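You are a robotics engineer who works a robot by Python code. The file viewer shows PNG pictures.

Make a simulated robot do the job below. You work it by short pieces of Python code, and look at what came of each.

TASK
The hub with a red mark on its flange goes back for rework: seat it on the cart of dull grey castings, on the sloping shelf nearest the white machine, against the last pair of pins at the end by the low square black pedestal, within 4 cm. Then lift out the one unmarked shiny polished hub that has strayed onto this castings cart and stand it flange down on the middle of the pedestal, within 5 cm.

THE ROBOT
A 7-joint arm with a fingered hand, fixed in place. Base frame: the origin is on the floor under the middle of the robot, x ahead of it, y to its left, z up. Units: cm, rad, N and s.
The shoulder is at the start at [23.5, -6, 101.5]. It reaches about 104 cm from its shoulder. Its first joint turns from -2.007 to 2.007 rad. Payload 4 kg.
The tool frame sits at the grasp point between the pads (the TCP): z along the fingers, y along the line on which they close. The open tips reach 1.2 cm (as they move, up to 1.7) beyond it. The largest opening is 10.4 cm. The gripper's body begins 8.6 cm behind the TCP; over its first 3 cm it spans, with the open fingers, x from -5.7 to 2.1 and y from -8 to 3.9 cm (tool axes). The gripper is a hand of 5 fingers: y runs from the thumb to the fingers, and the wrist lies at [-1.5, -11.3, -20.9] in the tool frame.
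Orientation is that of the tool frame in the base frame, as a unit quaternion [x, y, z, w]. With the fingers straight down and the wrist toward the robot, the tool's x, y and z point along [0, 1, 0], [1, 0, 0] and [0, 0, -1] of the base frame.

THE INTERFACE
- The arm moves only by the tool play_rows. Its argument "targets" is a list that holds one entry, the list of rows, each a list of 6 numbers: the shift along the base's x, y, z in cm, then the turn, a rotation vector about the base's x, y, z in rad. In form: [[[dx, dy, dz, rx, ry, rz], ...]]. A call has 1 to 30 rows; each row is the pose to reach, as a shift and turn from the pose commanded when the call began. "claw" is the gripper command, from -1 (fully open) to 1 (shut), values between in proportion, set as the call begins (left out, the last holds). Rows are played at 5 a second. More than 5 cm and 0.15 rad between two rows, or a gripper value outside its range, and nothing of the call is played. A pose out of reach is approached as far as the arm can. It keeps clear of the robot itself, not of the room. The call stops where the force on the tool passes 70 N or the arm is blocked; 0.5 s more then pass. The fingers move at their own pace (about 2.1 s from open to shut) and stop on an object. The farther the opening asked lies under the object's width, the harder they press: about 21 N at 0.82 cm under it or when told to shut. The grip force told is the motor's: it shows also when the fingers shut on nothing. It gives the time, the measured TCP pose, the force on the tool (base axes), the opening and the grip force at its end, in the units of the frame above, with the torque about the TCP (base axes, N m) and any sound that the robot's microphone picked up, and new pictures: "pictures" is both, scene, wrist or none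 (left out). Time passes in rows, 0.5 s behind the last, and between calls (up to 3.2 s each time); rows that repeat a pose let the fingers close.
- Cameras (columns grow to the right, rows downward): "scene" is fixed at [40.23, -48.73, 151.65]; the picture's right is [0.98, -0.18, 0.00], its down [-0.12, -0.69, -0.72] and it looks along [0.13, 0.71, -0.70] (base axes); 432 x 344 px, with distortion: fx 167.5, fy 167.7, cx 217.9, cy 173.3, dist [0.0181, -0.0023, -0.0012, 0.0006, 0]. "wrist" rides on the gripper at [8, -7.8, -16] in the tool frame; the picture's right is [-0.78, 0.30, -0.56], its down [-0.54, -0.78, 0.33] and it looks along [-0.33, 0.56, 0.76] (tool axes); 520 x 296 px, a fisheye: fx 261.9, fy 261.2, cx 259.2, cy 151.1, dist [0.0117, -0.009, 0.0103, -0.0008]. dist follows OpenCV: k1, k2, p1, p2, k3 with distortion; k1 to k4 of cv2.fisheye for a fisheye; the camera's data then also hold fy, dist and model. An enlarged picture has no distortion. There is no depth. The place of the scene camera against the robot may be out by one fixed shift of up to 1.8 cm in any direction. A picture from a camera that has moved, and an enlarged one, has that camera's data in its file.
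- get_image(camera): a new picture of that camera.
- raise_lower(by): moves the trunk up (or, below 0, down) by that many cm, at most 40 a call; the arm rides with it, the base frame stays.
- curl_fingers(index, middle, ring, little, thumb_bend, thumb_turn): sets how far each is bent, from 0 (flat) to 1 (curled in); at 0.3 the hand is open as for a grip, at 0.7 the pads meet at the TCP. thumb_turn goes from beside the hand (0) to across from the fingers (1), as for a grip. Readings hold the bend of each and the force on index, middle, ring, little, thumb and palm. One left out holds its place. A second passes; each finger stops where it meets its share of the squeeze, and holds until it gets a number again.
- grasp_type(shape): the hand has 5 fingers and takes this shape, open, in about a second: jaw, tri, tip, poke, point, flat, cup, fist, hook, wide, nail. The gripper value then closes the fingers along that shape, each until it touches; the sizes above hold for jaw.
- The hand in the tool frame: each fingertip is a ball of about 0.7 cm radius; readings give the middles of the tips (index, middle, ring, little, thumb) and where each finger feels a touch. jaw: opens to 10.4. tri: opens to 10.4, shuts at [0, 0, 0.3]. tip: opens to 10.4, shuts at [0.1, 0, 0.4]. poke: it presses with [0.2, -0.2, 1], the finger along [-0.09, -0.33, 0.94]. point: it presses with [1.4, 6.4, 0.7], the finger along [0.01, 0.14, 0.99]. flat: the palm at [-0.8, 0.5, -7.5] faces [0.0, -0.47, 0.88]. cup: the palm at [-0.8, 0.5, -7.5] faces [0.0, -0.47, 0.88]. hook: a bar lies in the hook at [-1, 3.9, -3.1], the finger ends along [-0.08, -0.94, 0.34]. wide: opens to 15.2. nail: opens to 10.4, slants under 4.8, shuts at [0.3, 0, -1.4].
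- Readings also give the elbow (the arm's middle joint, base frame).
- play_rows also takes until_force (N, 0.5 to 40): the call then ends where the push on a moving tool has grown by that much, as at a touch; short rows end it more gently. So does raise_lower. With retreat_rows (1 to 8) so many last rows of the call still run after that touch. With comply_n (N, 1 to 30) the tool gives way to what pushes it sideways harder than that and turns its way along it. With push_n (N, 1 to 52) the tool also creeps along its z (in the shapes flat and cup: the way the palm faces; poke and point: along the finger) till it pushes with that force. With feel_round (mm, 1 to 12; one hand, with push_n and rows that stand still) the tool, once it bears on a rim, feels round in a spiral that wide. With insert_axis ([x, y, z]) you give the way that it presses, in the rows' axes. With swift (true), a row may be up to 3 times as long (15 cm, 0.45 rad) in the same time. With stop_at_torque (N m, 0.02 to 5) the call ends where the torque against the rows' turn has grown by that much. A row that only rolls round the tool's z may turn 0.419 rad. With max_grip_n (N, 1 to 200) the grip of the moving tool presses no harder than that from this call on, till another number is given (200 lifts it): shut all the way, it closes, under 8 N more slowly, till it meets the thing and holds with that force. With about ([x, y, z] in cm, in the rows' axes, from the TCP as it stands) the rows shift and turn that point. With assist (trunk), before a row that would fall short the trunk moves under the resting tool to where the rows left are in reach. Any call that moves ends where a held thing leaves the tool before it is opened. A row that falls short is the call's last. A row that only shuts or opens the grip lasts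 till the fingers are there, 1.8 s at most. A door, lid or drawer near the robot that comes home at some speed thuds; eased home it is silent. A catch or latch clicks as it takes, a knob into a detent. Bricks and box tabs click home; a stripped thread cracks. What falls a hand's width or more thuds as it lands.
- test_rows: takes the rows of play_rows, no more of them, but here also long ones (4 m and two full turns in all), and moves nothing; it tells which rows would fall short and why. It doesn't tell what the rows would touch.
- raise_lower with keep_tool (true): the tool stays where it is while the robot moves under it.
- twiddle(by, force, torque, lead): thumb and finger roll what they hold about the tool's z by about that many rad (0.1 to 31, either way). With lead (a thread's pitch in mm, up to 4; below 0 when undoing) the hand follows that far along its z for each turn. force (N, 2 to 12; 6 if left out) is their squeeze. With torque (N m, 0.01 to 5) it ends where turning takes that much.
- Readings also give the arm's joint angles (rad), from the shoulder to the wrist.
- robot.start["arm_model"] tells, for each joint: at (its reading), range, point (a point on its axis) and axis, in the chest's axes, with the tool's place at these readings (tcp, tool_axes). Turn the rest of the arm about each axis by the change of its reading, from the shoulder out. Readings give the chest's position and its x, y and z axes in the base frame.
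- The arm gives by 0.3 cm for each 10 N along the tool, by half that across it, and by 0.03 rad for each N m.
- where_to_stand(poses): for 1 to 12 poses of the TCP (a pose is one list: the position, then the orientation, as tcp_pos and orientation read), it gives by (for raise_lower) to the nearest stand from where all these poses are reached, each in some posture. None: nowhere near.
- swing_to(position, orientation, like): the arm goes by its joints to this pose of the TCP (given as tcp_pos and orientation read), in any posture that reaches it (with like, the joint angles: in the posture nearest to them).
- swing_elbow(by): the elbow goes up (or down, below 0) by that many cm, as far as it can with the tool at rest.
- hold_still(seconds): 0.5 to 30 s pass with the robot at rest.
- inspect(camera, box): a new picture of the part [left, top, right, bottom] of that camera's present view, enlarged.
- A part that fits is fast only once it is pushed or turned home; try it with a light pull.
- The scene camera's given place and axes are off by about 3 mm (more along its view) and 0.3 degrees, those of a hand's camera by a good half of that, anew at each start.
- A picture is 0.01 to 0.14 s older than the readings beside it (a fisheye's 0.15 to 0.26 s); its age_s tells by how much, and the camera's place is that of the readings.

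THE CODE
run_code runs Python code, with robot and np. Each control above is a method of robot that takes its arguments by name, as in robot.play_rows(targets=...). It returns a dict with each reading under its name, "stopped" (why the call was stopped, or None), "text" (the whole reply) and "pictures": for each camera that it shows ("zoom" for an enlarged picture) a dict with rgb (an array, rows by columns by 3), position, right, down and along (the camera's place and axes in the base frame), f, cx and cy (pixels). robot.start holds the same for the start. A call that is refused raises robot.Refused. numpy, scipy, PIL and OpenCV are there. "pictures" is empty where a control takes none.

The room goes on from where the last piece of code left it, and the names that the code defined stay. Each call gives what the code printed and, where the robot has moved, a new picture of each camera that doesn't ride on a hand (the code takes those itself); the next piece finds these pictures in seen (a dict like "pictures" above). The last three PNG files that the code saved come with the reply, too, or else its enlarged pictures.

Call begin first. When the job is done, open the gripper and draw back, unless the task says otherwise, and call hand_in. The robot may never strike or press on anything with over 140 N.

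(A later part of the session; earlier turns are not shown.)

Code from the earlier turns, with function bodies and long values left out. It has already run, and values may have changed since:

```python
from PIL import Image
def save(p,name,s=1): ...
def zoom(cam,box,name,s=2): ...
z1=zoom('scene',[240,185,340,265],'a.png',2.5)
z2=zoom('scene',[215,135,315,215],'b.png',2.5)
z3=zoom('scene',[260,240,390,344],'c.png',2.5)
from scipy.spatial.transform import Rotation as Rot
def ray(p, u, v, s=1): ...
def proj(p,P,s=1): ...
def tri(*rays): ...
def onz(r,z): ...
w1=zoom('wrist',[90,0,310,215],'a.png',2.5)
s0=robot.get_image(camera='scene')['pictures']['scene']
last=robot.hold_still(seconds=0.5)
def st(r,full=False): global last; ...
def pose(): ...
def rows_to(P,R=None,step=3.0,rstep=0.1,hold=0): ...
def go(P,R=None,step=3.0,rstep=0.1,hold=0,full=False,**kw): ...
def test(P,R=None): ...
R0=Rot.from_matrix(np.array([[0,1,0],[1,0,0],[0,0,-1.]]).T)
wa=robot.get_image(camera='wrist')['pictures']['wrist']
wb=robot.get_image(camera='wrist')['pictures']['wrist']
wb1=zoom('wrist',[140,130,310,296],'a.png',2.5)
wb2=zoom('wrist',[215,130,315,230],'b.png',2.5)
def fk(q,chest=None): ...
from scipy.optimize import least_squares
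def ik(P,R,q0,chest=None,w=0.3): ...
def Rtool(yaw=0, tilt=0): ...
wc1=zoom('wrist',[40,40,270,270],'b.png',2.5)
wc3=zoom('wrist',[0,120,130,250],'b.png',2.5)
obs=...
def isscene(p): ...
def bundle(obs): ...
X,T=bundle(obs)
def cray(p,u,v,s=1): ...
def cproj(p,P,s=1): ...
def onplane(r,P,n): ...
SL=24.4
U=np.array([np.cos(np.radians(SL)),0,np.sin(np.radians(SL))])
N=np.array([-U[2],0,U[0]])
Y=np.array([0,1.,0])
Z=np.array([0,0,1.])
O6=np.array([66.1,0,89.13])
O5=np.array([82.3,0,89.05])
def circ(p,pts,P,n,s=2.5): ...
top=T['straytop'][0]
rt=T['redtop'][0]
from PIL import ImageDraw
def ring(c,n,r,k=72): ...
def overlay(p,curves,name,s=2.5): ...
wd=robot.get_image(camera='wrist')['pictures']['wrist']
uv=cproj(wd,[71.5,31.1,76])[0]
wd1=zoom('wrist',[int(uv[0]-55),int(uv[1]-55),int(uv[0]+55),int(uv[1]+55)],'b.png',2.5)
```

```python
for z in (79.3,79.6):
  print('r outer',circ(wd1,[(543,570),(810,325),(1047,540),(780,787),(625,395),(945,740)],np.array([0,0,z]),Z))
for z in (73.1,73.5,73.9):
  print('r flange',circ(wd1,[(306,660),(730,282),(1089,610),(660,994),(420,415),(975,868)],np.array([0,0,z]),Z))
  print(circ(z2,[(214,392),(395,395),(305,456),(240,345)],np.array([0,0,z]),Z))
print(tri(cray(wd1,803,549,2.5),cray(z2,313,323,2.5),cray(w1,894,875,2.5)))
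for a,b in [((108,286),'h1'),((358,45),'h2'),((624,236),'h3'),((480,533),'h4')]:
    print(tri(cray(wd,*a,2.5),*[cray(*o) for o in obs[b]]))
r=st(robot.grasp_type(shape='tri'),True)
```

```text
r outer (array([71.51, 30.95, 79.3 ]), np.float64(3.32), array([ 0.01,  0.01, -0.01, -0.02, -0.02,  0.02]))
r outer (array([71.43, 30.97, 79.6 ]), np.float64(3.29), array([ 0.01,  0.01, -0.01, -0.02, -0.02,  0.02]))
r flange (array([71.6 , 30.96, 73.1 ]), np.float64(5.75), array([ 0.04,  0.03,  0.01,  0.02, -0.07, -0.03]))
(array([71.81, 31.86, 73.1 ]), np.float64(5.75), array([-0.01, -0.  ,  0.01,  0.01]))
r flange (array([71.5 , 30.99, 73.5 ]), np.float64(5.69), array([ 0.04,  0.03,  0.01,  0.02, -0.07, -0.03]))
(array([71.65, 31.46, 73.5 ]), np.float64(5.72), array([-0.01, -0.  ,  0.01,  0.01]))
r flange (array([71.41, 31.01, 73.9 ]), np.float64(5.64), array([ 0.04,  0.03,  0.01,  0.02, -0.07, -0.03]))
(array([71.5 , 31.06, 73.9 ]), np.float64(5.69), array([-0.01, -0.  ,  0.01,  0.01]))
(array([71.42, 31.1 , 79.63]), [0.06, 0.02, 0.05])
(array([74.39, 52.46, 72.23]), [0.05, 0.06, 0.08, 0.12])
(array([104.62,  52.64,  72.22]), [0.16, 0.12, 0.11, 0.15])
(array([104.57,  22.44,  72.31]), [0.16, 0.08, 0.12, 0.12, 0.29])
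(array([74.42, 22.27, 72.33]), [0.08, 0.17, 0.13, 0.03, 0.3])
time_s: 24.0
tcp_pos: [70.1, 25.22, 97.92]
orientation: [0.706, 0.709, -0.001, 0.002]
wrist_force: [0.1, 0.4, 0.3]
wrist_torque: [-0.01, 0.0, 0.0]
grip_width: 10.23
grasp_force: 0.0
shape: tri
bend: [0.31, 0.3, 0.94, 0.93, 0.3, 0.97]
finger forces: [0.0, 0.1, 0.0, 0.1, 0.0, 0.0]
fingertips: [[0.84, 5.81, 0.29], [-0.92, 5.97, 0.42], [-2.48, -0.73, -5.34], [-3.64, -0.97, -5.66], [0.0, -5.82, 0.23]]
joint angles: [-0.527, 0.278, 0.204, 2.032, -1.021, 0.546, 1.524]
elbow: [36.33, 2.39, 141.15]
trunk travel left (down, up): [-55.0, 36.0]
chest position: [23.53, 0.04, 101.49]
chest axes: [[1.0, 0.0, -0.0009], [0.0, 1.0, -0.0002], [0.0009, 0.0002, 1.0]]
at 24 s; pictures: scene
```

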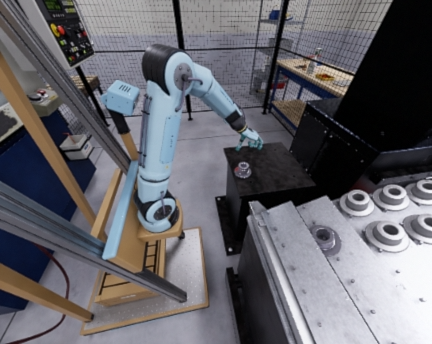

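```python
st(robot.grasp_type(shape='jaw'))
RED=np.array([71.45,31.05,72.25])
S_PIN=2.68; RF=5.68
s_seat=S_PIN+np.sqrt((RF+0.5)**2-3.7**2);print(s_seat)
SEAT=O6+U*s_seat+Y*(-15.58);print(SEAT)
def tcp_for(base,R,h=4.0,xo=-0.7):
    # hub's base centre is at tool (xo,0,h)
    return base-R.apply([xo,0,h])
for dz in (0,-10,-20):
  ch=np.array([23.5,0,101.5+dz])
  for yaw in (0,20,40):
    for nm,B,R in (('pick',RED,Rtool(yaw)),('mid',np.array([72,0,100.]),Rtool(yaw)),('above',SEAT+N*6,Rtool(yaw,SL)),('above2',SEAT+N*12,Rtool(yaw,SL)),('seat',SEAT,Rtool(yaw,SL))):
        q,e=ik(tcp_for(B,R),R,np.array([0,0.4,0,2,0,0,0.]),ch); print(dz,yaw,nm,q,round(e,2))
```

```text
stopped: None | time_s: 24.9 | tcp_pos: [70.11, 25.22, 97.91] | orientation: [0.706, 0.709, -0.001, 0.002] | wrist_force: [-0.3, -0.2, 0.0] | wrist_torque: [0.02, -0.02, 0.0] | grip_width: 10.42 | grasp_force: 0.3 | joint angles: [-0.527, 0.278, 0.204, 2.032, -1.019, 0.546, 1.524] | elbow: [36.33, 2.39, 141.15] 
7.629989898979593
[ 73.05 -15.58  92.28]
0 0 pick [-1.29  0.89 -0.67  1.95  0.46  0.    0.48] 0.0
0 0 mid [-0.09  0.02  0.05  2.18 -0.28  0.31  0.38] 0.0
0 0 above [ 0.18 -0.02 -0.19  2.54 -0.69 -0.52  0.43] 0.01
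0 0 above2 [ 0.15 -0.19 -0.22  2.51 -0.99 -0.37  0.73] 0.01
0 0 seat [ 0.27  0.17 -0.08  2.53 -0.51 -0.68  0.25] 0.01
0 20 pick [-0.89  0.75 -0.22  2.01  0.46 -0.22 -0.06] 0.0
0 20 mid [ 0.05  0.03  0.09  2.17  0.53  0.37 -0.75] 0.0
0 20 above [ 0.25  0.03 -0.24  2.47 -1.19 -0.67  0.54] 0.01
0 20 above2 [ 0.32 -0.14 -0.18  2.45 -1.47 -0.61  0.83] 0.01
0 20 seat [ 0.35  0.2  -0.1   2.47 -0.98 -0.74  0.3 ] 0.0
0 40 pick [-0.56  0.74  0.09  2.02  0.03 -0.25 -0.12] 0.0
0 40 mid [ 0.21  0.08  0.17  2.11  0.78  0.59 -1.32] 0.0
0 40 above [ 0.25  0.08 -0.3   2.38 -1.56 -0.82  0.53] 0.0
0 40 above2 [ 0.35 -0.07 -0.21  2.35 -1.76 -0.82  0.76] 0.0
0 40 seat [ 0.34  0.24 -0.17  2.37 -1.38 -0.83  0.33] 0.0
-10 0 pick [-1.35  0.71 -0.76  1.94 -0.    0.18  0.84] 0.0
-10 0 mid [-0.06 -0.07  0.08  2.   -0.14  0.58  0.23] 0.0
-10 0 above [ 0.16 -0.21 -0.18  2.38 -1.33 -0.29  1.11] 0.01
-10 0 above2 [ 0.41 -0.31  0.    2.31 -1.86 -0.38  1.67] 0.36
-10 0 seat [ 0.12 -0.06 -0.21  2.42 -0.85 -0.38  0.64] 0.0
-10 20 pick [-1.07  0.58 -0.45  2.    0.21 -0.    0.2 ] 0.0
-10 20 mid [-0.07 -0.06 -0.03  1.98  0.32  0.62 -0.51] 0.0
-10 20 above [ 0.36 -0.15 -0.11  2.32 -1.65 -0.59  1.08] 0.01
-10 20 above2 [ 0.53 -0.26  0.01  2.26 -1.87 -0.68  1.35] 0.01
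-10 20 seat [ 0.22 -0.02 -0.22  2.36 -1.36 -0.59  0.77] 0.0
-10 40 pick [-0.56  0.53  0.09  2.01 -0.02 -0.05 -0.06] 0.0
-10 40 mid [ 0.01 -0.01 -0.03  1.93  0.6   0.81 -1.07] 0.0
-10 40 above [ 0.37 -0.08 -0.15  2.23 -1.86 -0.83  0.96] 0.0
-10 40 above2 [ 0.53 -0.19 -0.04  2.17 -1.99 -0.92  1.14] 0.0
-10 40 seat [ 0.22  0.04 -0.29  2.26 -1.68 -0.79  0.74] 0.0
-20 0 pick [-1.08  0.43 -0.38  1.88 -0.66  0.46  1.31] 0.0
-20 0 mid [-0.06 -0.1   0.07  1.76 -0.1   0.85  0.18] 0.0
-20 0 above [ 0.04 -0.31 -0.25  2.17  0.74  0.31 -0.93] 0.01
-20 0 above2 [ 0.42 -0.31 -0.    2.03  0.77  0.56 -0.91] 1.99
-20 0 seat [ 0.4  -0.2   0.05  2.24 -1.72 -0.32  1.56] 0.01
-20 20 pick [-1.02  0.4  -0.38  1.94 -0.31  0.23  0.64] 0.0
-20 20 mid [-0.06 -0.08 -0.03  1.74  0.24  0.88 -0.41] 0.0
-20 20 above [ 0.17 -0.25 -0.25  2.12  1.03  0.61 -1.52] 0.01
-20 20 above2 [ 0.31 -0.31 -0.15  2.03  0.9   0.74 -1.35] 0.01
-20 20 seat [ 0.41 -0.15 -0.03  2.19 -1.82 -0.6   1.32] 0.0
-20 40 pick [-0.49  0.37  0.17  1.95 -0.11  0.18  0.04] 0.0
-20 40 mid [-0.01 -0.03 -0.06  1.69  0.49  1.04 -0.9 ] 0.0
-20 40 above [ 1.67  1.08  2.24  2.03 -0.99  0.87 -0.11] 0.0
-20 40 above2 [ 1.67  1.06  2.36  1.94 -0.93  1.   -0.11] 0.0
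-20 40 seat [ 1.69  1.03  2.08  2.09 -1.    0.68 -0.15] 0.0
at 25 s; pictures: scene
```

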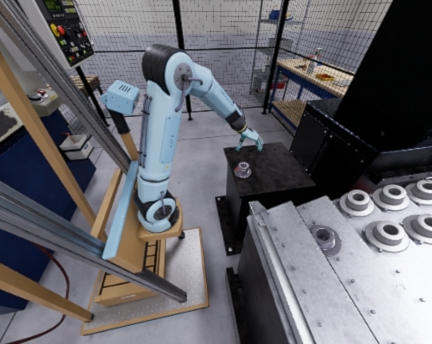

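```python
STRAY=np.array([81.0,-26.27,96.1])-N*7.35
PED=np.array([89.5,37.45,72.25])
for dz in (10,20,30):
  ch=np.array([23.5,0,101.5+dz])
  for yaw in (0,20):
    for nm,B,R in (('pick',RED,Rtool(yaw)),('lift',RED+Z*15,Rtool(yaw,5)),('mid',np.array([73,5,100.]),Rtool(yaw,15)),('above',SEAT+N*6,Rtool(yaw,SL)),('seat',SEAT,Rtool(yaw,SL))):
        q,e=ik(tcp_for(B,R),R,np.array([0,0.4,0,2,0,-0.4,0.]),ch); print(dz,yaw,nm,q,round(e,2))
for dz in (0,20):
  ch=np.array([23.5,0,101.5+dz])
  for nm,B,R in (('stray',STRAY,Rtool(90,SL)),('up',STRAY+Z*18,Rtool(90,0)),('ped',PED,Rtool(60)),('ped',PED,Rtool(90))):
        q,e=ik(tcp_for(B,R),R,np.array([0,0.4,0,2,0.5,0.8,-1.5]),ch); print(dz,nm,q,round(e,2),fk(q,ch)[2][3])
        q,e=ik(tcp_for(B,R),R,np.array([0,0.4,0,2,-2,-0.8,0.8]),ch); print(dz,nm,q,round(e,2),fk(q,ch)[2][3])
```

```text
10 0 pick [-0.68  0.98  0.13  1.89  1.16 -0.57 -0.51] 0.0
10 0 lift [-0.54  0.69  0.34  2.    1.38 -0.7  -0.81] 0.0
10 0 mid [-0.32  0.2  -0.02  2.45  0.57 -0.45 -0.33] 0.0
10 0 above [ 0.45  0.28  0.08  2.57 -0.48 -0.77  0.14] 1.66
10 0 seat [ 0.32  0.48 -0.03  2.56 -0.37 -0.98  0.05] 0.01
10 20 pick [-0.74  0.96 -0.04  1.95  0.5  -0.42 -0.14] 0.0
10 20 lift [-0.93  0.65 -0.23  2.06  0.67 -0.27 -0.28] 0.0
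10 20 mid [-0.07  0.2   0.13  2.45 -0.1  -0.39 -0.08] 0.0
10 20 above [ 0.38  0.3  -0.11  2.55 -0.88 -0.87  0.12] 0.01
10 20 seat [ 0.43  0.48 -0.02  2.5  -0.75 -0.94 -0.03] 0.01
20 0 pick [-0.71  1.2   0.09  1.77  1.   -0.59 -0.33] 0.0
20 0 lift [-0.68  0.88  0.16  1.97  1.15 -0.66 -0.5 ] 0.0
20 0 mid [-0.3   0.48  0.01  2.48  0.37 -0.74 -0.09] 0.01
20 0 above [ 0.46  0.63  0.08  2.57 -0.37 -1.09 -0.07] 1.53
20 0 seat [ 0.38  0.81  0.04  2.51 -0.31 -1.23 -0.09] 0.01
20 20 pick [-0.69  1.18  0.03  1.83  0.46 -0.53 -0.13] 0.0
20 20 lift [-0.76  0.85 -0.02  2.03  0.59 -0.49 -0.24] 0.0
20 20 mid [-0.13  0.47  0.07  2.48 -0.06 -0.71 -0.14] 0.01
20 20 above [ 0.49  0.62  0.02  2.55 -0.71 -1.07 -0.19] 0.01
20 20 seat [ 0.49  0.79  0.05  2.45 -0.64 -1.11 -0.27] 0.0
30 0 pick [-0.69  1.43  0.12  1.58  0.93 -0.64 -0.29] 0.0
30 0 lift [-0.71  1.1   0.12  1.87  0.99 -0.7  -0.31] 0.0
30 0 mid [-0.3   0.78  0.01  2.44  0.29 -0.98  0.02] 0.0
30 0 above [ 0.48  0.97  0.11  2.52 -0.33 -1.35 -0.22] 0.01
30 0 seat [ 0.46  1.11  0.11  2.38 -0.31 -1.36 -0.23] 0.0
30 20 pick [-0.67  1.41  0.05  1.64  0.44 -0.59 -0.14] 0.0
30 20 lift [-0.71  1.08  0.04  1.93  0.52 -0.63 -0.19] 0.0
30 20 mid [-0.15  0.77  0.05  2.44 -0.06 -0.96 -0.16] 0.0
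30 20 above [ 0.57  0.94  0.09  2.46 -0.64 -1.2  -0.41] 0.0
30 20 seat [ 0.54  1.09  0.1   2.33 -0.61 -1.22 -0.42] 0.0
0 stray [ 1.14  0.84  0.91  1.62  0.16  0.88 -2.26] 0.0 [ 40.19 -34.75 128.15]
0 stray [ 0.31  0.66 -0.35  1.62 -2.1  -1.26  0.28] 0.0 [ 50.66 -16.29 132.64]
0 up [ 0.7   0.77  0.53  0.9   0.26  1.73 -1.82] 0.01 [ 49.21 -25.23 129.49]
0 up [ 0.35  0.74 -0.29  0.9  -2.39 -1.86  1.07] 0.01 [ 52.68 -17.83 130.17]
0 ped [-0.43  1.05  0.12  1.25  0.69  0.37 -1.17] 0.0 [ 58.51  10.63 119.04]
0 ped [-0.72  1.09 -0.41  1.25 -1.79 -0.62  1.65] 0.0 [ 54.    18.76 117.83]
0 ped [-0.33  1.18  0.26  0.99  0.51  0.78 -1.5 ] 0.0 [ 61.54   8.28 114.07]
0 ped [-0.64  1.21 -0.44  0.99 -1.9  -1.03  1.38] 0.0 [ 57.29  17.01 113.23]
20 stray [ 1.15  1.24  0.93  1.63 -0.19  0.63 -2.21] 0.0 [ 43.17 -41.9  133.23]
20 stray [ 0.38  0.98 -0.26  1.63 -1.92 -1.07 -0.02] 0.0 [ 57.82 -20.74 141.9 ]
20 up [ 0.73  0.88  0.46  1.24  0.25  1.34 -2.03] 0.0 [ 50.81 -27.93 145.71]
20 up [ 0.23  0.88 -0.45  1.24 -2.29 -1.56  0.75] 0.0 [ 57.03 -15.83 145.82]
20 ped [-0.36  1.45  0.28  1.02  0.66  0.21 -1.33] 0.0 [ 62.83  10.09 122.98]
20 ped [-0.6   1.44 -0.2   1.02 -1.67 -0.45  1.42] 0.0 [ 59.06  17.24 123.29]
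20 ped [-0.36  1.58  0.28  0.68  0.51  0.72 -1.61] 0.0 [ 62.74   9.81 117.31]
20 ped [-0.58  1.6  -0.4   0.68 -1.81 -0.92  1.33] 0.0 [ 59.7   15.79 116.87]
at 25 s; pictures: none, as the robot has not moved
```

```python
st(robot.raise_lower(by=30))
print(last['chest position'])
Rp=Rtool(20)
Pp=tcp_for(RED,Rp)
q,e=ik(Pp+Z*18,Rp,np.array([-0.7,1.1,0,1.9,0.5,-0.6,-0.2]));print(q,e)
test(Pp+Z*18,Rp)
```

```text
stopped: None | time_s: 28.9 | tcp_pos: [70.14, 25.12, 127.88] | orientation: [0.706, 0.709, -0.001, 0.002] | wrist_force: [-0.7, 1.0, 0.1] | wrist_torque: [0.01, -0.04, -0.01] | grip_width: 10.42 | grasp_force: 0.1 | joint angles: [-0.651, 0.358, -0.024, 1.901, -0.845, 0.483, 1.307] | elbow: [33.1, 5.23, 169.66] 
[18.26, 0.02, 131.38]
[-0.65  1.03 -0.01  1.8   0.52 -0.36 -0.24] 0.00015931476188038945
every row is in reach
fingertips at the last pose, as now bent (base frame): [[76.4, 34.2, 94.1], [77.0, 32.6, 94.0], [77.7, 31.1, 94.4], [77.8, 29.5, 96.2], [65.5, 29.6, 94.2]]
at 29 s; pictures: scene
```

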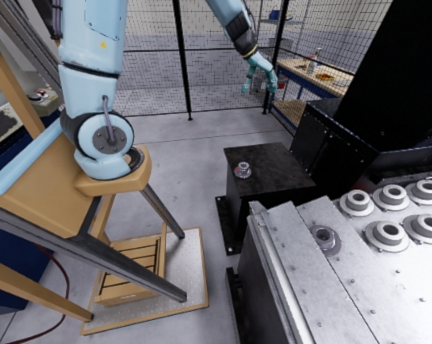

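```python
st(robot.swing_to(position=list(Pp+Z*18),orientation=list(Rp.as_quat()),like=list(q)))
def multi(wps,step=8,rstep=0.2):
    p0,Rr0=pose(); p,Rr=p0,Rr0; rows=[]
    for P,R in wps:
        P=np.array(P,float); rv=(R*Rr.inv()).as_rotvec()
        n=int(max(1,np.ceil(np.linalg.norm(P-p)/step),np.ceil(np.linalg.norm(rv)/rstep)))
        for i in range(1,n+1):
            Ri=Rot.from_rotvec(rv*i/n)*Rr
            rows.append(list(map(float,np.r_[p+(P-p)*i/n-p0,(Ri*Rr0.inv()).as_rotvec()])))
        p,Rr=P,R
    return rows
Rs=Rtool(20,SL)
rows=multi([(Pp,Rp),(Pp+Z*30,Rp),(tcp_for(SEAT+N*10,Rs),Rs),(tcp_for(SEAT,Rs),Rs)]);print(len(rows))
print(robot.test_rows(targets=[rows])['text'])
we=robot.get_image(camera='wrist')['pictures']['wrist']
overlay(we,[ring(RED+Z*7.35,Z,3.3),ring(RED+Z*1.6,Z,5.68)],'a.png')
```

```text
stopped: None | time_s: 31.6 | tcp_pos: [71.29, 31.78, 94.19] | orientation: [0.573, 0.819, -0.002, 0.001] | wrist_force: [-0.3, 0.0, -0.5] | wrist_torque: [0.0, -0.02, 0.01] | grip_width: 10.42 | grasp_force: 0.1 | joint angles: [-0.656, 1.03, -0.012, 1.798, 0.524, -0.351, -0.248] | elbow: [48.32, 17.57, 149.65] 
15
every row is in reach
fingertips at the last pose, as now bent (base frame): [[76.0, -12.4, 97.8], [76.7, -14.0, 98.0], [77.1, -15.6, 98.6], [76.5, -17.1, 100.3], [66.1, -17.0, 93.4]]
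at 32 s; pictures: scene, a.png
```

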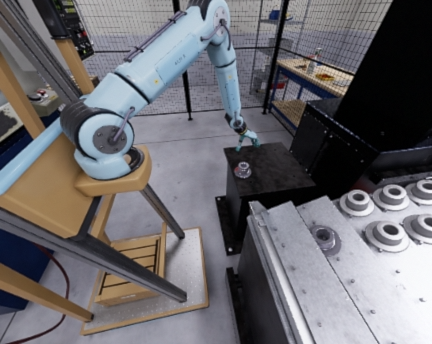

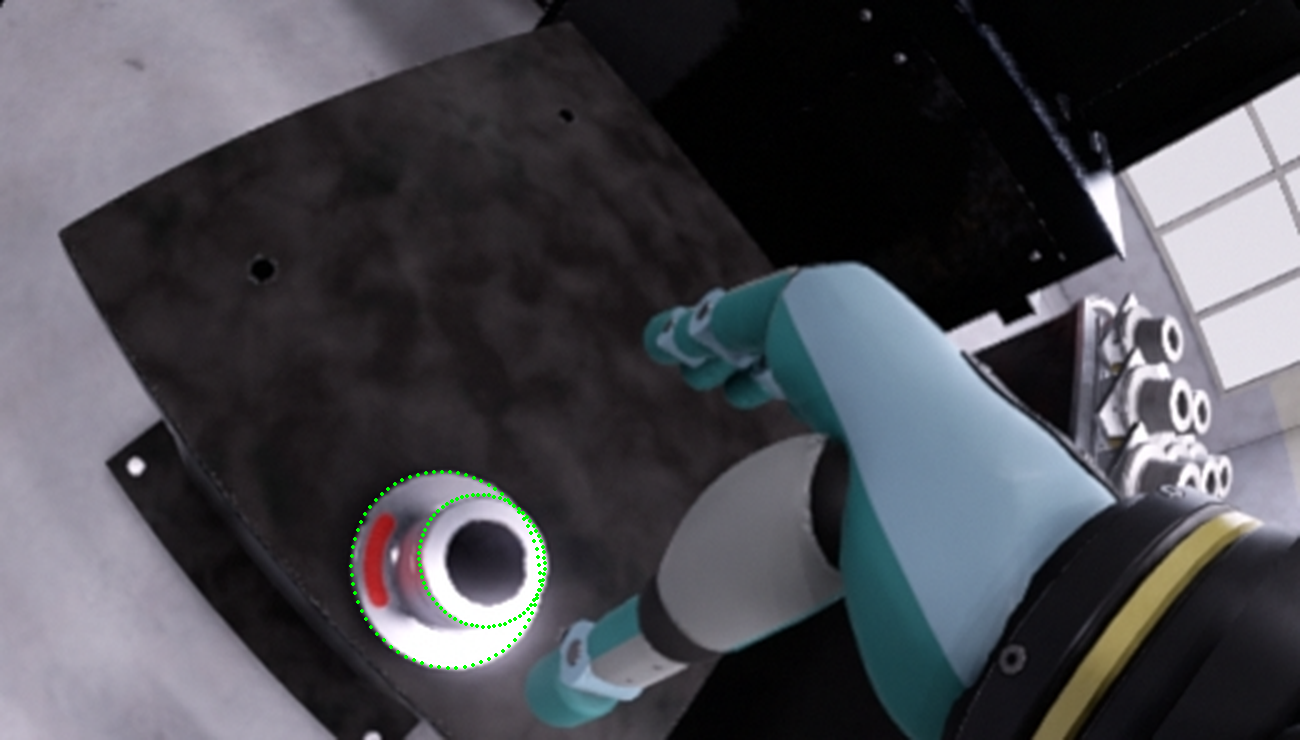

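```python
go(Pp+Z*6,Rp,step=2)
go(Pp,Rp,step=0.5,until_force=5)
wf=robot.get_image(camera='wrist')['pictures']['wrist']
overlay(wf,[ring(RED+Z*7.35,Z,3.3),ring(RED+Z*1.6,Z,5.68)],'a.png')
zoom('scene',[222,140,272,185],'b.png',2.5);print(Pp,last['finger forces'])
```

```text
stopped: None | time_s: 33.3 | tcp_pos: [71.04, 31.68, 82.26] | orientation: [0.573, 0.819, 0.001, -0.001] | wrist_force: [0.5, -0.4, 0.7] | wrist_torque: [-0.01, -0.01, 0.0] | grip_width: 10.42 | grasp_force: 0.1 | joint angles: [-0.614, 1.293, 0.042, 1.639, 0.447, -0.463, -0.206] | elbow: [52.01, 18.38, 139.25] 
stopped: None | time_s: 36.8 | tcp_pos: [71.21, 31.68, 76.43] | orientation: [0.573, 0.819, 0.001, -0.001] | wrist_force: [-0.6, 0.4, 0.9] | wrist_torque: [0.04, -0.02, -0.02] | grip_width: 10.42 | grasp_force: 0.0 | joint angles: [-0.609, 1.429, 0.045, 1.517, 0.429, -0.478, -0.197] | elbow: [52.67, 18.59, 133.49] 
[71.21 31.71 76.25] [0.0, 0.1, 0.0, 0.0, 0.3, 0.1]
at 37 s; pictures: scene, a.png, b.png
```

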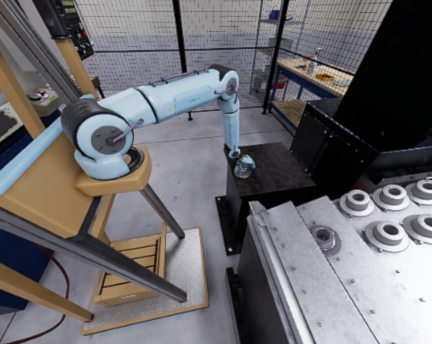

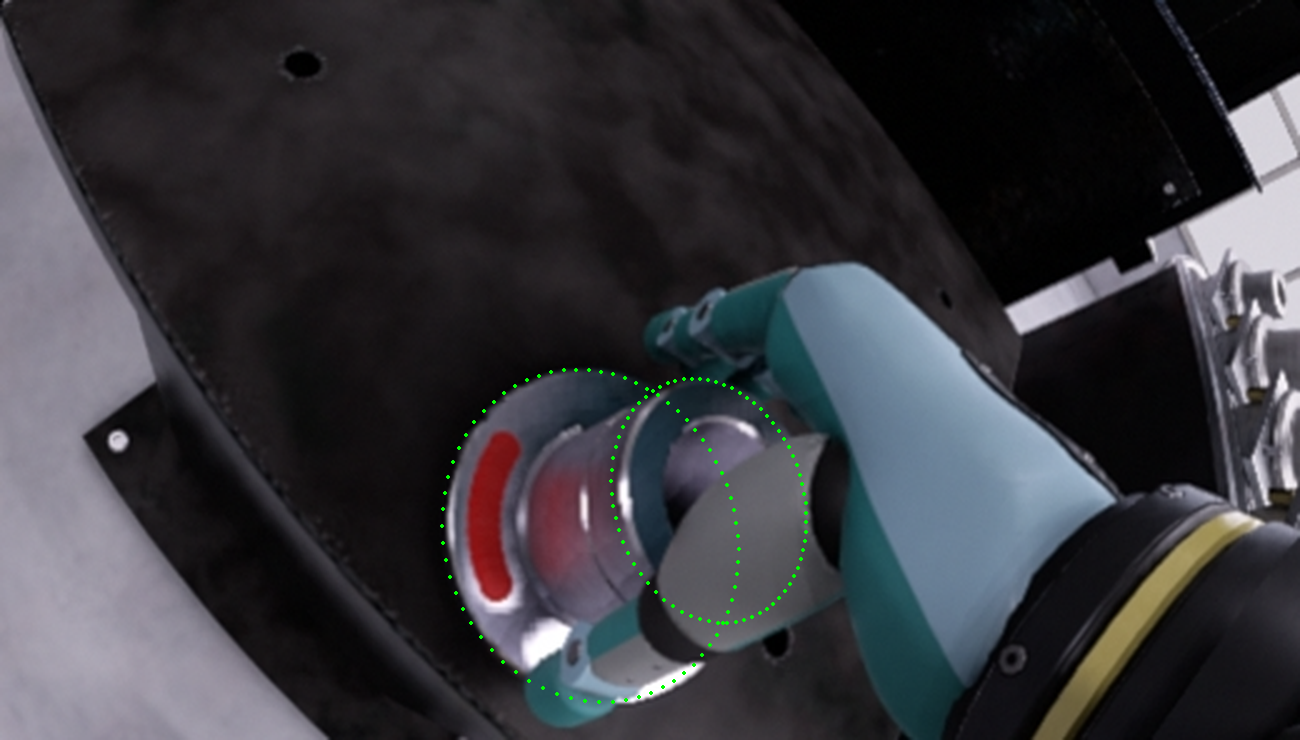

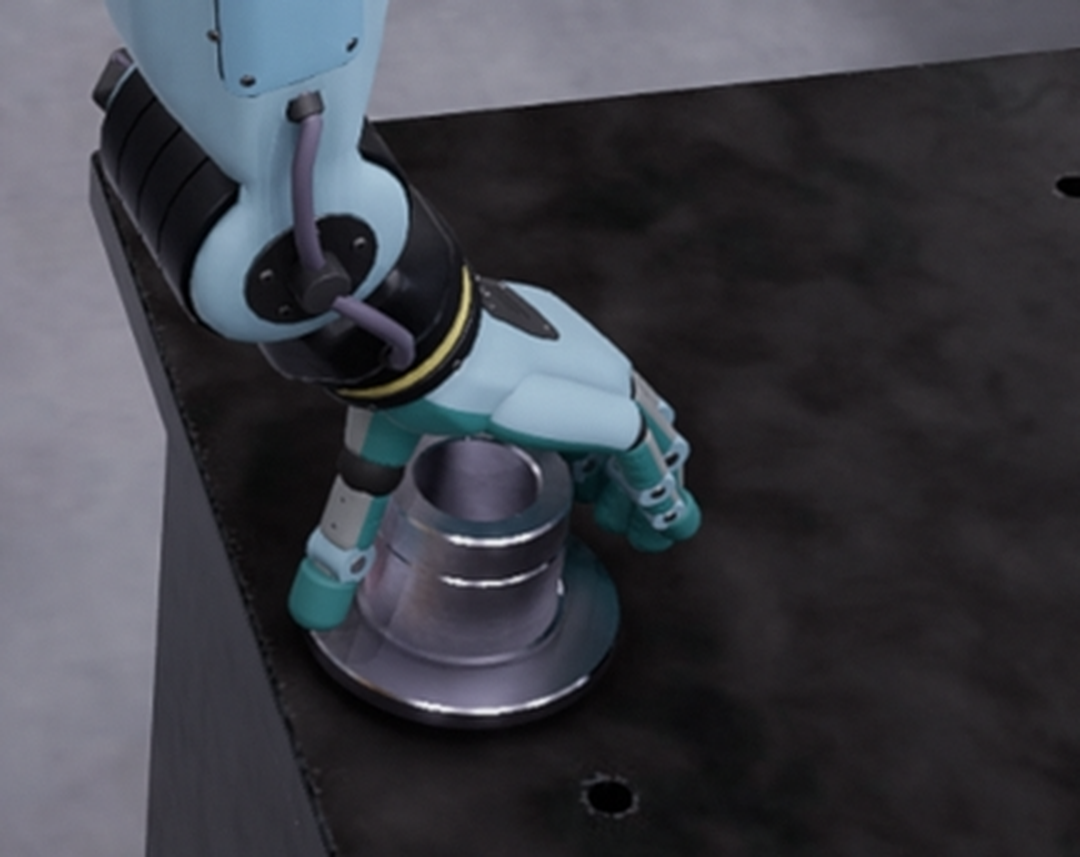

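```python
r=st(robot.play_rows(targets=[[[0,0,0,0,0,0]]*10],claw=1),True)
wf=robot.get_image(camera='wrist')['pictures']['wrist']
overlay(wf,[ring(RED+Z*7.35,Z,3.3),ring(RED+Z*1.6,Z,5.68)],'a.png')
zoom('scene',[222,140,272,185],'b.png',2.5);
```

```text
time_s: 40.6
tcp_pos: [71.21, 31.74, 76.33]
orientation: [0.574, 0.819, 0.008, 0.005]
wrist_force: [-5.1, -0.4, 1.8]
mean force: [-1.78, -0.15, 0.69]
wrist_torque: [0.15, -0.7, -0.04]
grip_width: 7.06
grasp_force: 21.1
shape: jaw
bend: [0.51, 0.49, 0.54, 0.34, 0.35, 0.99]
finger forces: [12.0, 6.9, 4.2, 0.0, 28.0, 0.0]
fingertips: [[0.6, 3.13, 0.37], [-1.1, 3.41, 0.39], [-2.82, 2.86, -0.04], [-4.3, 5.37, -1.69], [0.02, -4.43, 0.49]]
touch: [[0.39, 2.63, 0.42], [-1.13, 2.94, 0.34], [-2.53, 2.56, -0.11], -, [0.08, -3.49, -3.98]]
joint angles: [-0.609, 1.431, 0.049, 1.527, 0.422, -0.51, -0.192]
elbow: [53.01, 18.39, 133.22]
joints allow a turn about the tool's z of: [2.094, -2.269]
trunk travel left (down, up): [-85.0, 6.0]
chest position: [18.25, 0.05, 131.42]
chest axes: [[1.0, 0.0, -0.0006], [0.0, 1.0, -0.0004], [0.0006, 0.0004, 1.0]]
at 41 s; pictures: scene, a.png, b.png
```

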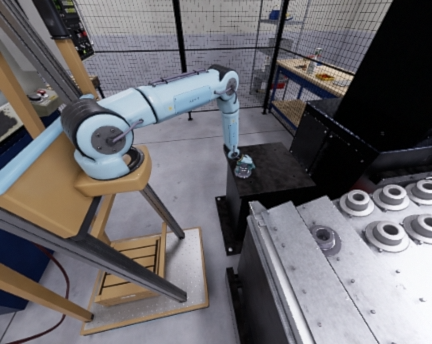

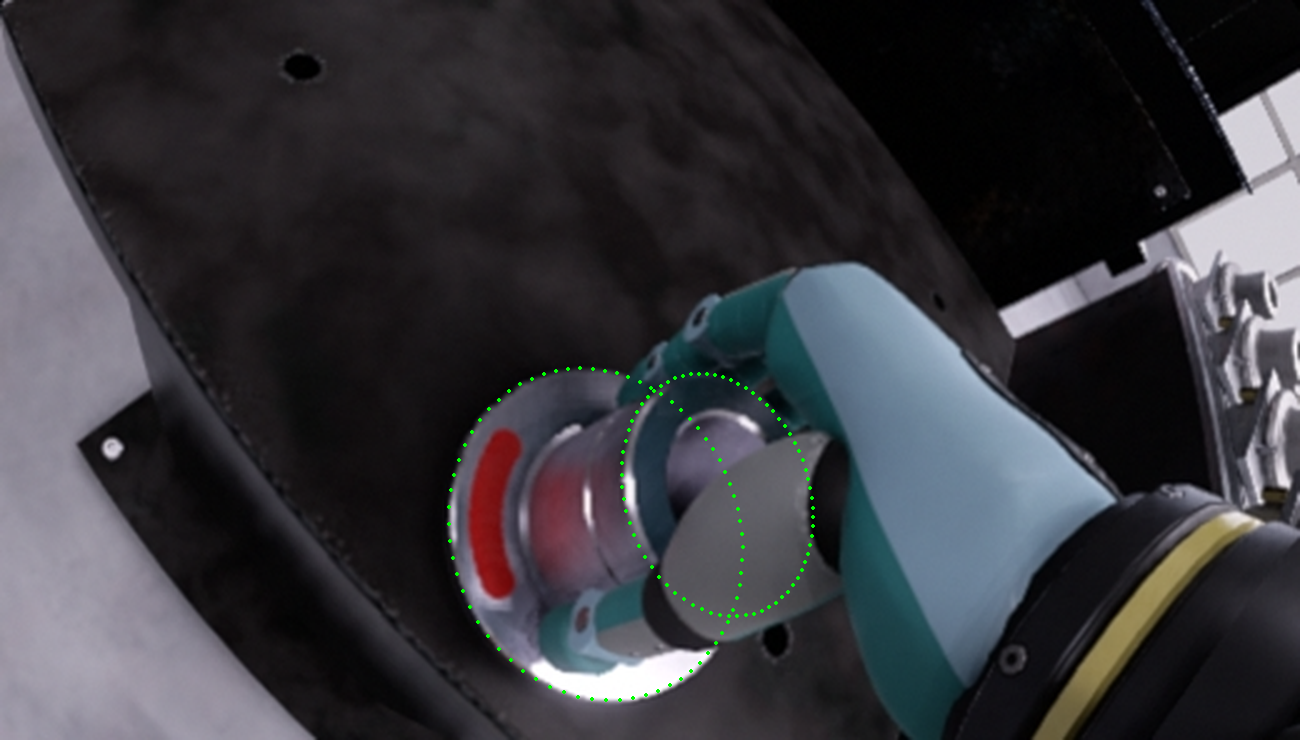

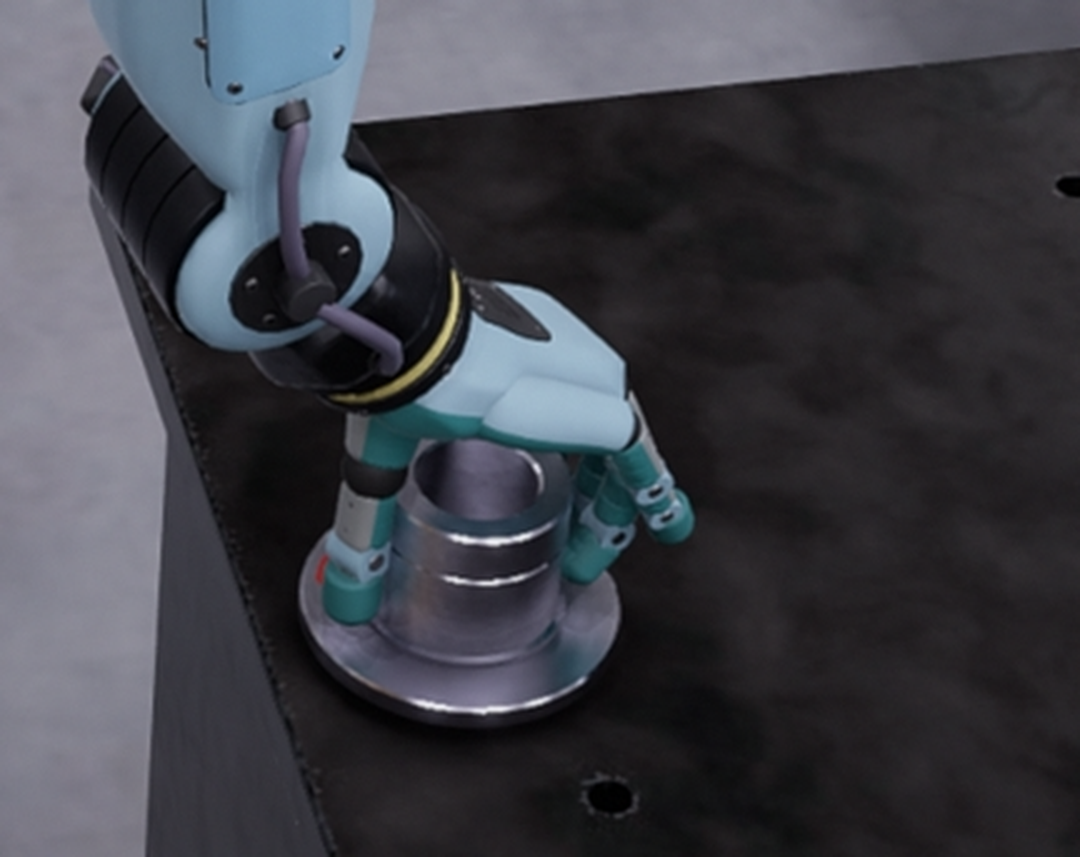

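```python
r=st(robot.play_rows(targets=[[[0,0,0.25*i,0,0,0] for i in range(1,7)]+[[0,0,1.5,0,0,0]]*5]),True)
wg=robot.get_image(camera='wrist')['pictures']['wrist']
p,Rr=pose()
overlay(wg,[ring(RED+Z*(7.35+p[2]-76.33),Z,3.3),ring(RED+Z*(1.6+p[2]-76.33),Z,5.68)],'a.png')
zoom('scene',[222,140,272,185],'b.png',2.5);
```

```text
time_s: 42.9
tcp_pos: [71.4, 31.66, 77.36]
orientation: [0.573, 0.819, 0.004, 0.0]
wrist_force: [0.0, 0.0, -13.2]
mean force: [0.29, -0.1, -14.03]
wrist_torque: [0.13, -0.22, -0.03]
grip_width: 6.79
grasp_force: 21.1
shape: jaw
bend: [0.54, 0.51, 0.54, 0.34, 0.36, 0.99]
finger forces: [7.9, 4.9, 4.9, 0.0, 15.2, 0.0]
fingertips: [[0.6, 2.79, 0.41], [-1.18, 3.21, 0.53], [-2.83, 2.79, 0.16], [-4.3, 5.37, -1.69], [0.02, -4.43, 0.49]]
touch: [[0.35, 2.4, 0.33], [-1.13, 2.74, 0.39], [-2.52, 2.43, 0.08], -, [0.0, -3.55, -3.29]]
joint angles: [-0.606, 1.405, 0.049, 1.545, 0.424, -0.489, -0.194]
elbow: [53.08, 18.45, 134.34]
joints allow a turn about the tool's z of: [2.094, -2.443]
trunk travel left (down, up): [-85.0, 6.0]
chest position: [18.25, 0.08, 131.32]
chest axes: [[1.0, 0.0, -0.0013], [0.0, 1.0, -0.0007], [0.0013, 0.0007, 1.0]]
at 43 s; pictures: scene, a.png, b.png
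```

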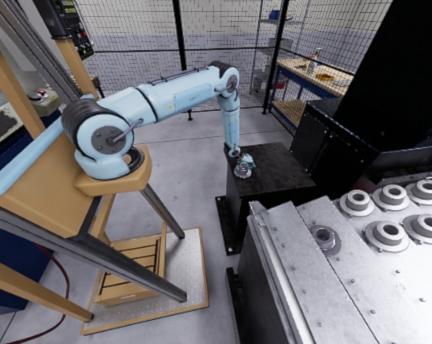

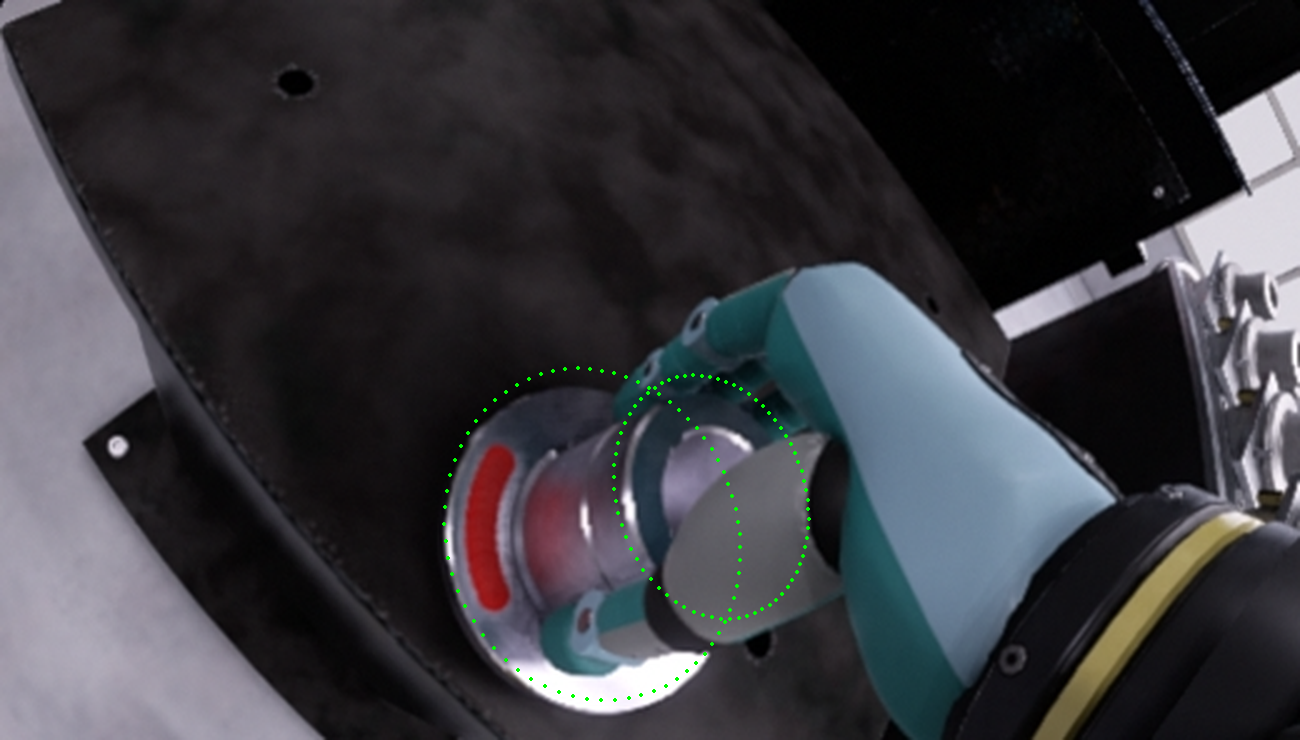

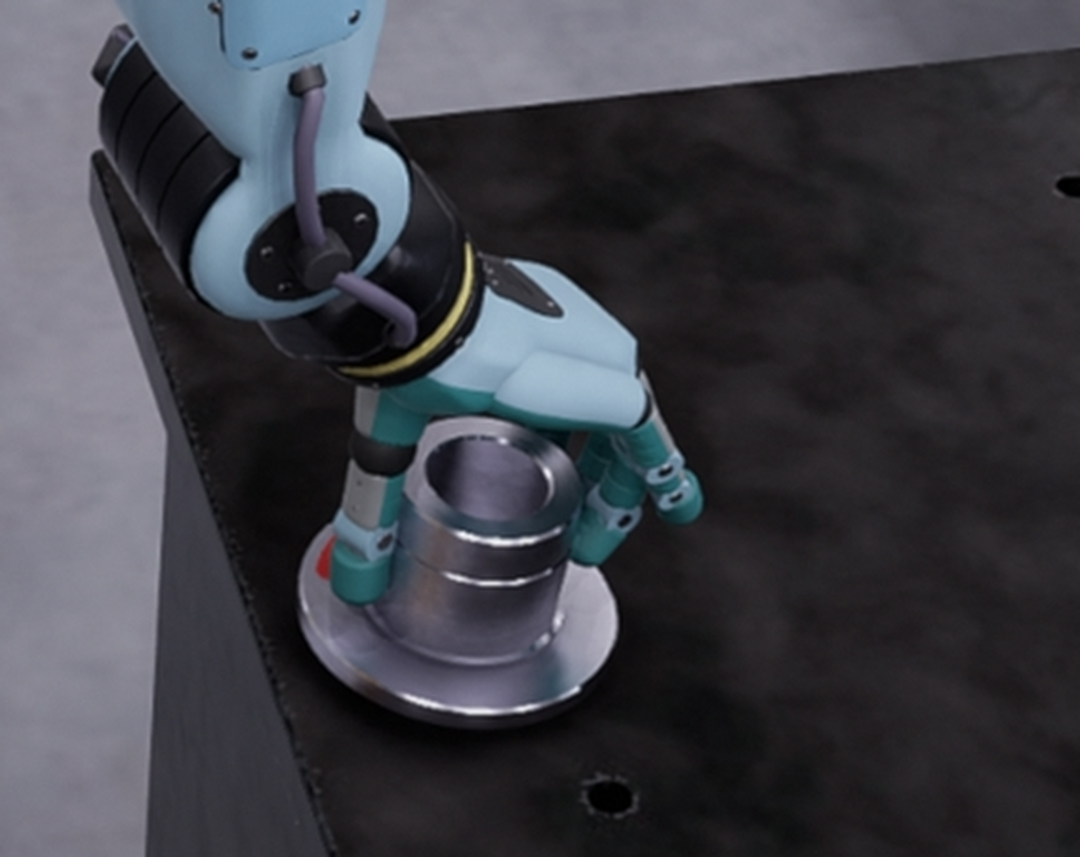

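```python
def fing(r): print({k:r.get(k) for k in ('tcp_pos','mean force','wrist_torque','grip_width','bend','finger forces','fingertips','touch')})
r=robot.play_rows(targets=[[[0,0,0.2*i,0,0,0] for i in range(1,6)]+[[0,0,1.0,0,0,0]]*5]);st(r);fing(r)
wg=robot.get_image(camera='wrist')['pictures']['wrist']
p,Rr=pose()
overlay(wg,[ring(RED+Z*(7.35+p[2]-76.33),Z,3.3),ring(RED+Z*(1.6+p[2]-76.33),Z,5.68)],'a.png')
zoom('scene',[222,140,272,185],'b.png',2.5);
```

```text
stopped: None | time_s: 45.3 | tcp_pos: [71.41, 31.82, 79.1] | orientation: [0.573, 0.82, 0.001, -0.002] | wrist_force: [-0.5, 4.5, -5.7] | wrist_torque: [0.11, -0.02, -0.01] | grip_width: 3.9 | grasp_force: 20.9 | joint angles: [-0.611, 1.365, 0.044, 1.571, 0.435, -0.466, -0.199] | elbow: [52.6, 18.11, 136.21] 
{'tcp_pos': [71.41, 31.82, 79.1], 'mean force': [0.23, 3.12, -6.61], 'wrist_torque': [0.11, -0.02, -0.01], 'grip_width': 3.9, 'bend': [0.65, 0.55, 0.55, 0.34, 0.49, 0.98], 'finger forces': [3.8, 8.9, 6.5, 0.0, 17.3, 0.0], 'fingertips': [[0.62, 1.42, 0.43], [-1.13, 2.5, 0.54], [-2.72, 2.62, 0.01], [-4.3, 5.37, -1.69], [0.25, -3.9, 0.27]], 'touch': [[0.22, 1.09, 0.47], [-1.25, 2.12, 0.47], [-2.6, 2.25, -0.04], None, [-0.04, -3.5, 0.29]]}
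at 45 s; pictures: scene, a.png, b.png
```

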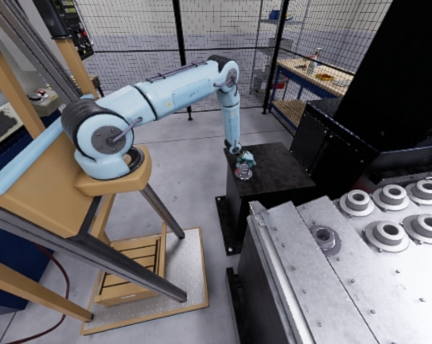

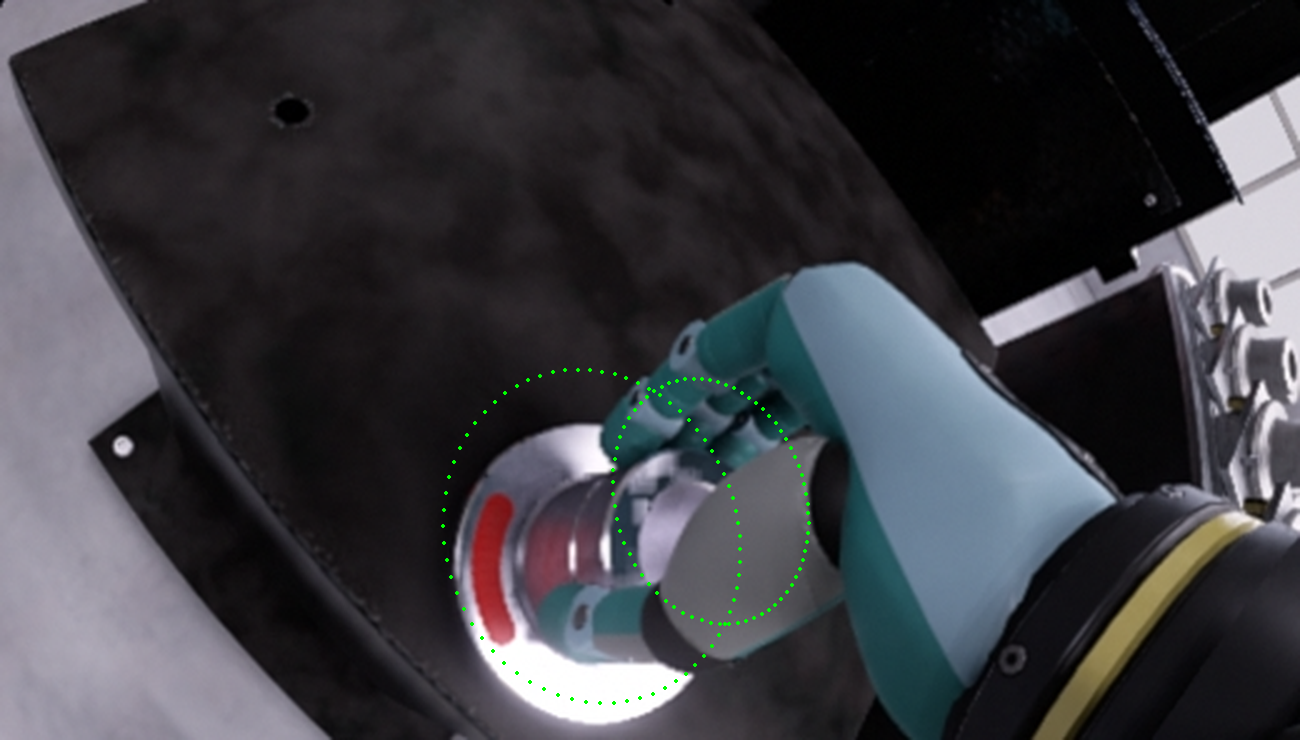

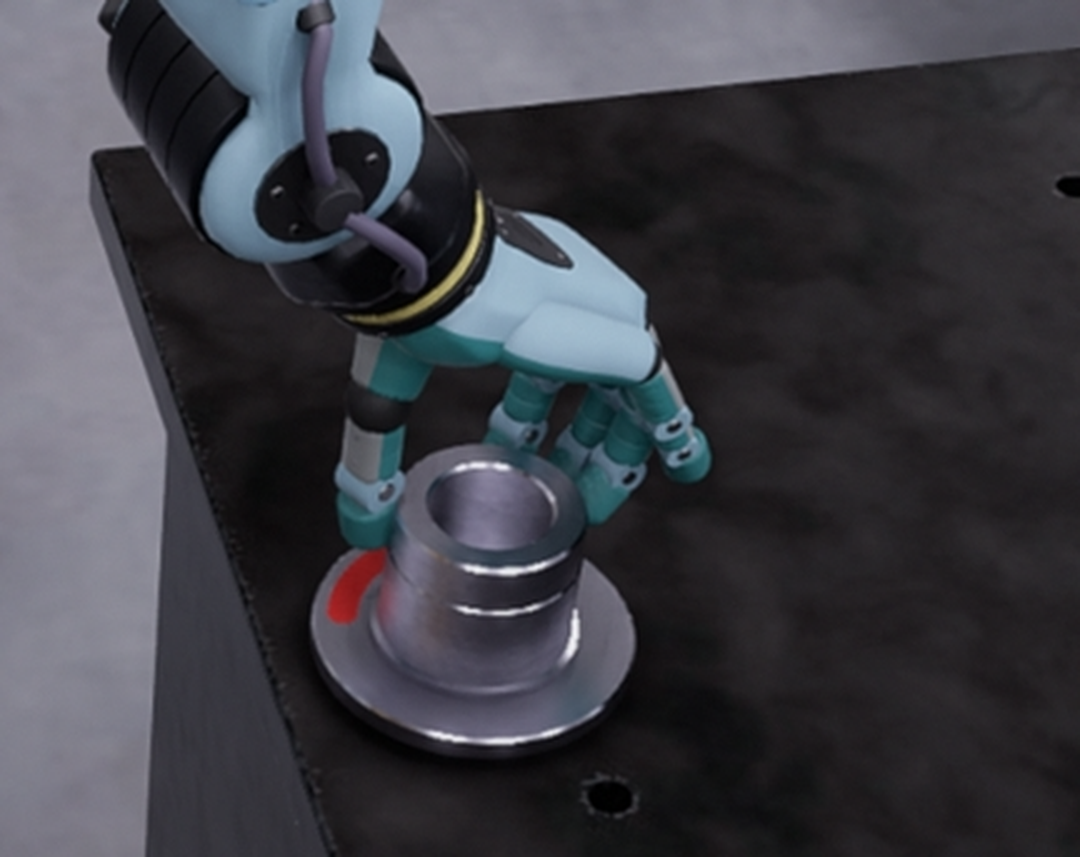

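```python
r=st(robot.play_rows(targets=[[[0,0,-0.3,0,0,0]]*8],claw=-1));fing(r)
p,Rr=pose()
go(p+Z*7,Rp,step=1.5)
robot.hold_still(seconds=0.5)
wh=robot.get_image(camera='wrist')['pictures']['wrist']
uv=cproj(wh,[71.8,29.8,77])[0];print(uv)
wh1=zoom('wrist',[int(uv[0]-70),int(uv[1]-70),int(uv[0]+70),int(uv[1]+70)],'a.png',2.5)
zs=zoom('scene',[229,156,257,184],'b.png',2.5)
```

```text
stopped: None | time_s: 47.1 | tcp_pos: [71.28, 31.67, 78.38] | orientation: [0.573, 0.82, 0.001, -0.002] | wrist_force: [0.6, 0.5, -0.6] | wrist_torque: [0.01, 0.0, 0.01] | grip_width: 9.66 | grasp_force: 0.1 | joint angles: [-0.609, 1.379, 0.044, 1.564, 0.431, -0.471, -0.197] | elbow: [52.83, 18.51, 135.46] 
{'tcp_pos': [71.28, 31.67, 78.38], 'mean force': [0.0, 0.79, 0.54], 'wrist_torque': [0.01, 0.0, 0.01], 'grip_width': 9.66, 'bend': [0.31, 0.3, 0.31, 0.3, 0.34, 0.97], 'finger forces': [0.1, 0.0, 0.0, 0.0, 0.0, 0.0], 'fingertips': [[0.63, 5.81, 0.28], [-1.21, 5.95, 0.38], [-2.77, 5.75, 0.05], [-4.26, 5.75, -1.89], [0.03, -6.01, 0.22]], 'touch': None}
stopped: None | time_s: 48.8 | tcp_pos: [71.25, 31.52, 85.52] | orientation: [0.576, 0.817, 0.0, 0.001] | wrist_force: [0.1, 0.1, -0.1] | wrist_torque: [-0.01, -0.01, 0.03] | grip_width: 9.67 | grasp_force: 0.0 | joint angles: [-0.63, 1.222, 0.019, 1.689, 0.469, -0.44, -0.208] | elbow: [51.3, 18.45, 142.28] 
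[224.01 225.32]
at 51 s; pictures: scene, a.png, b.png
```

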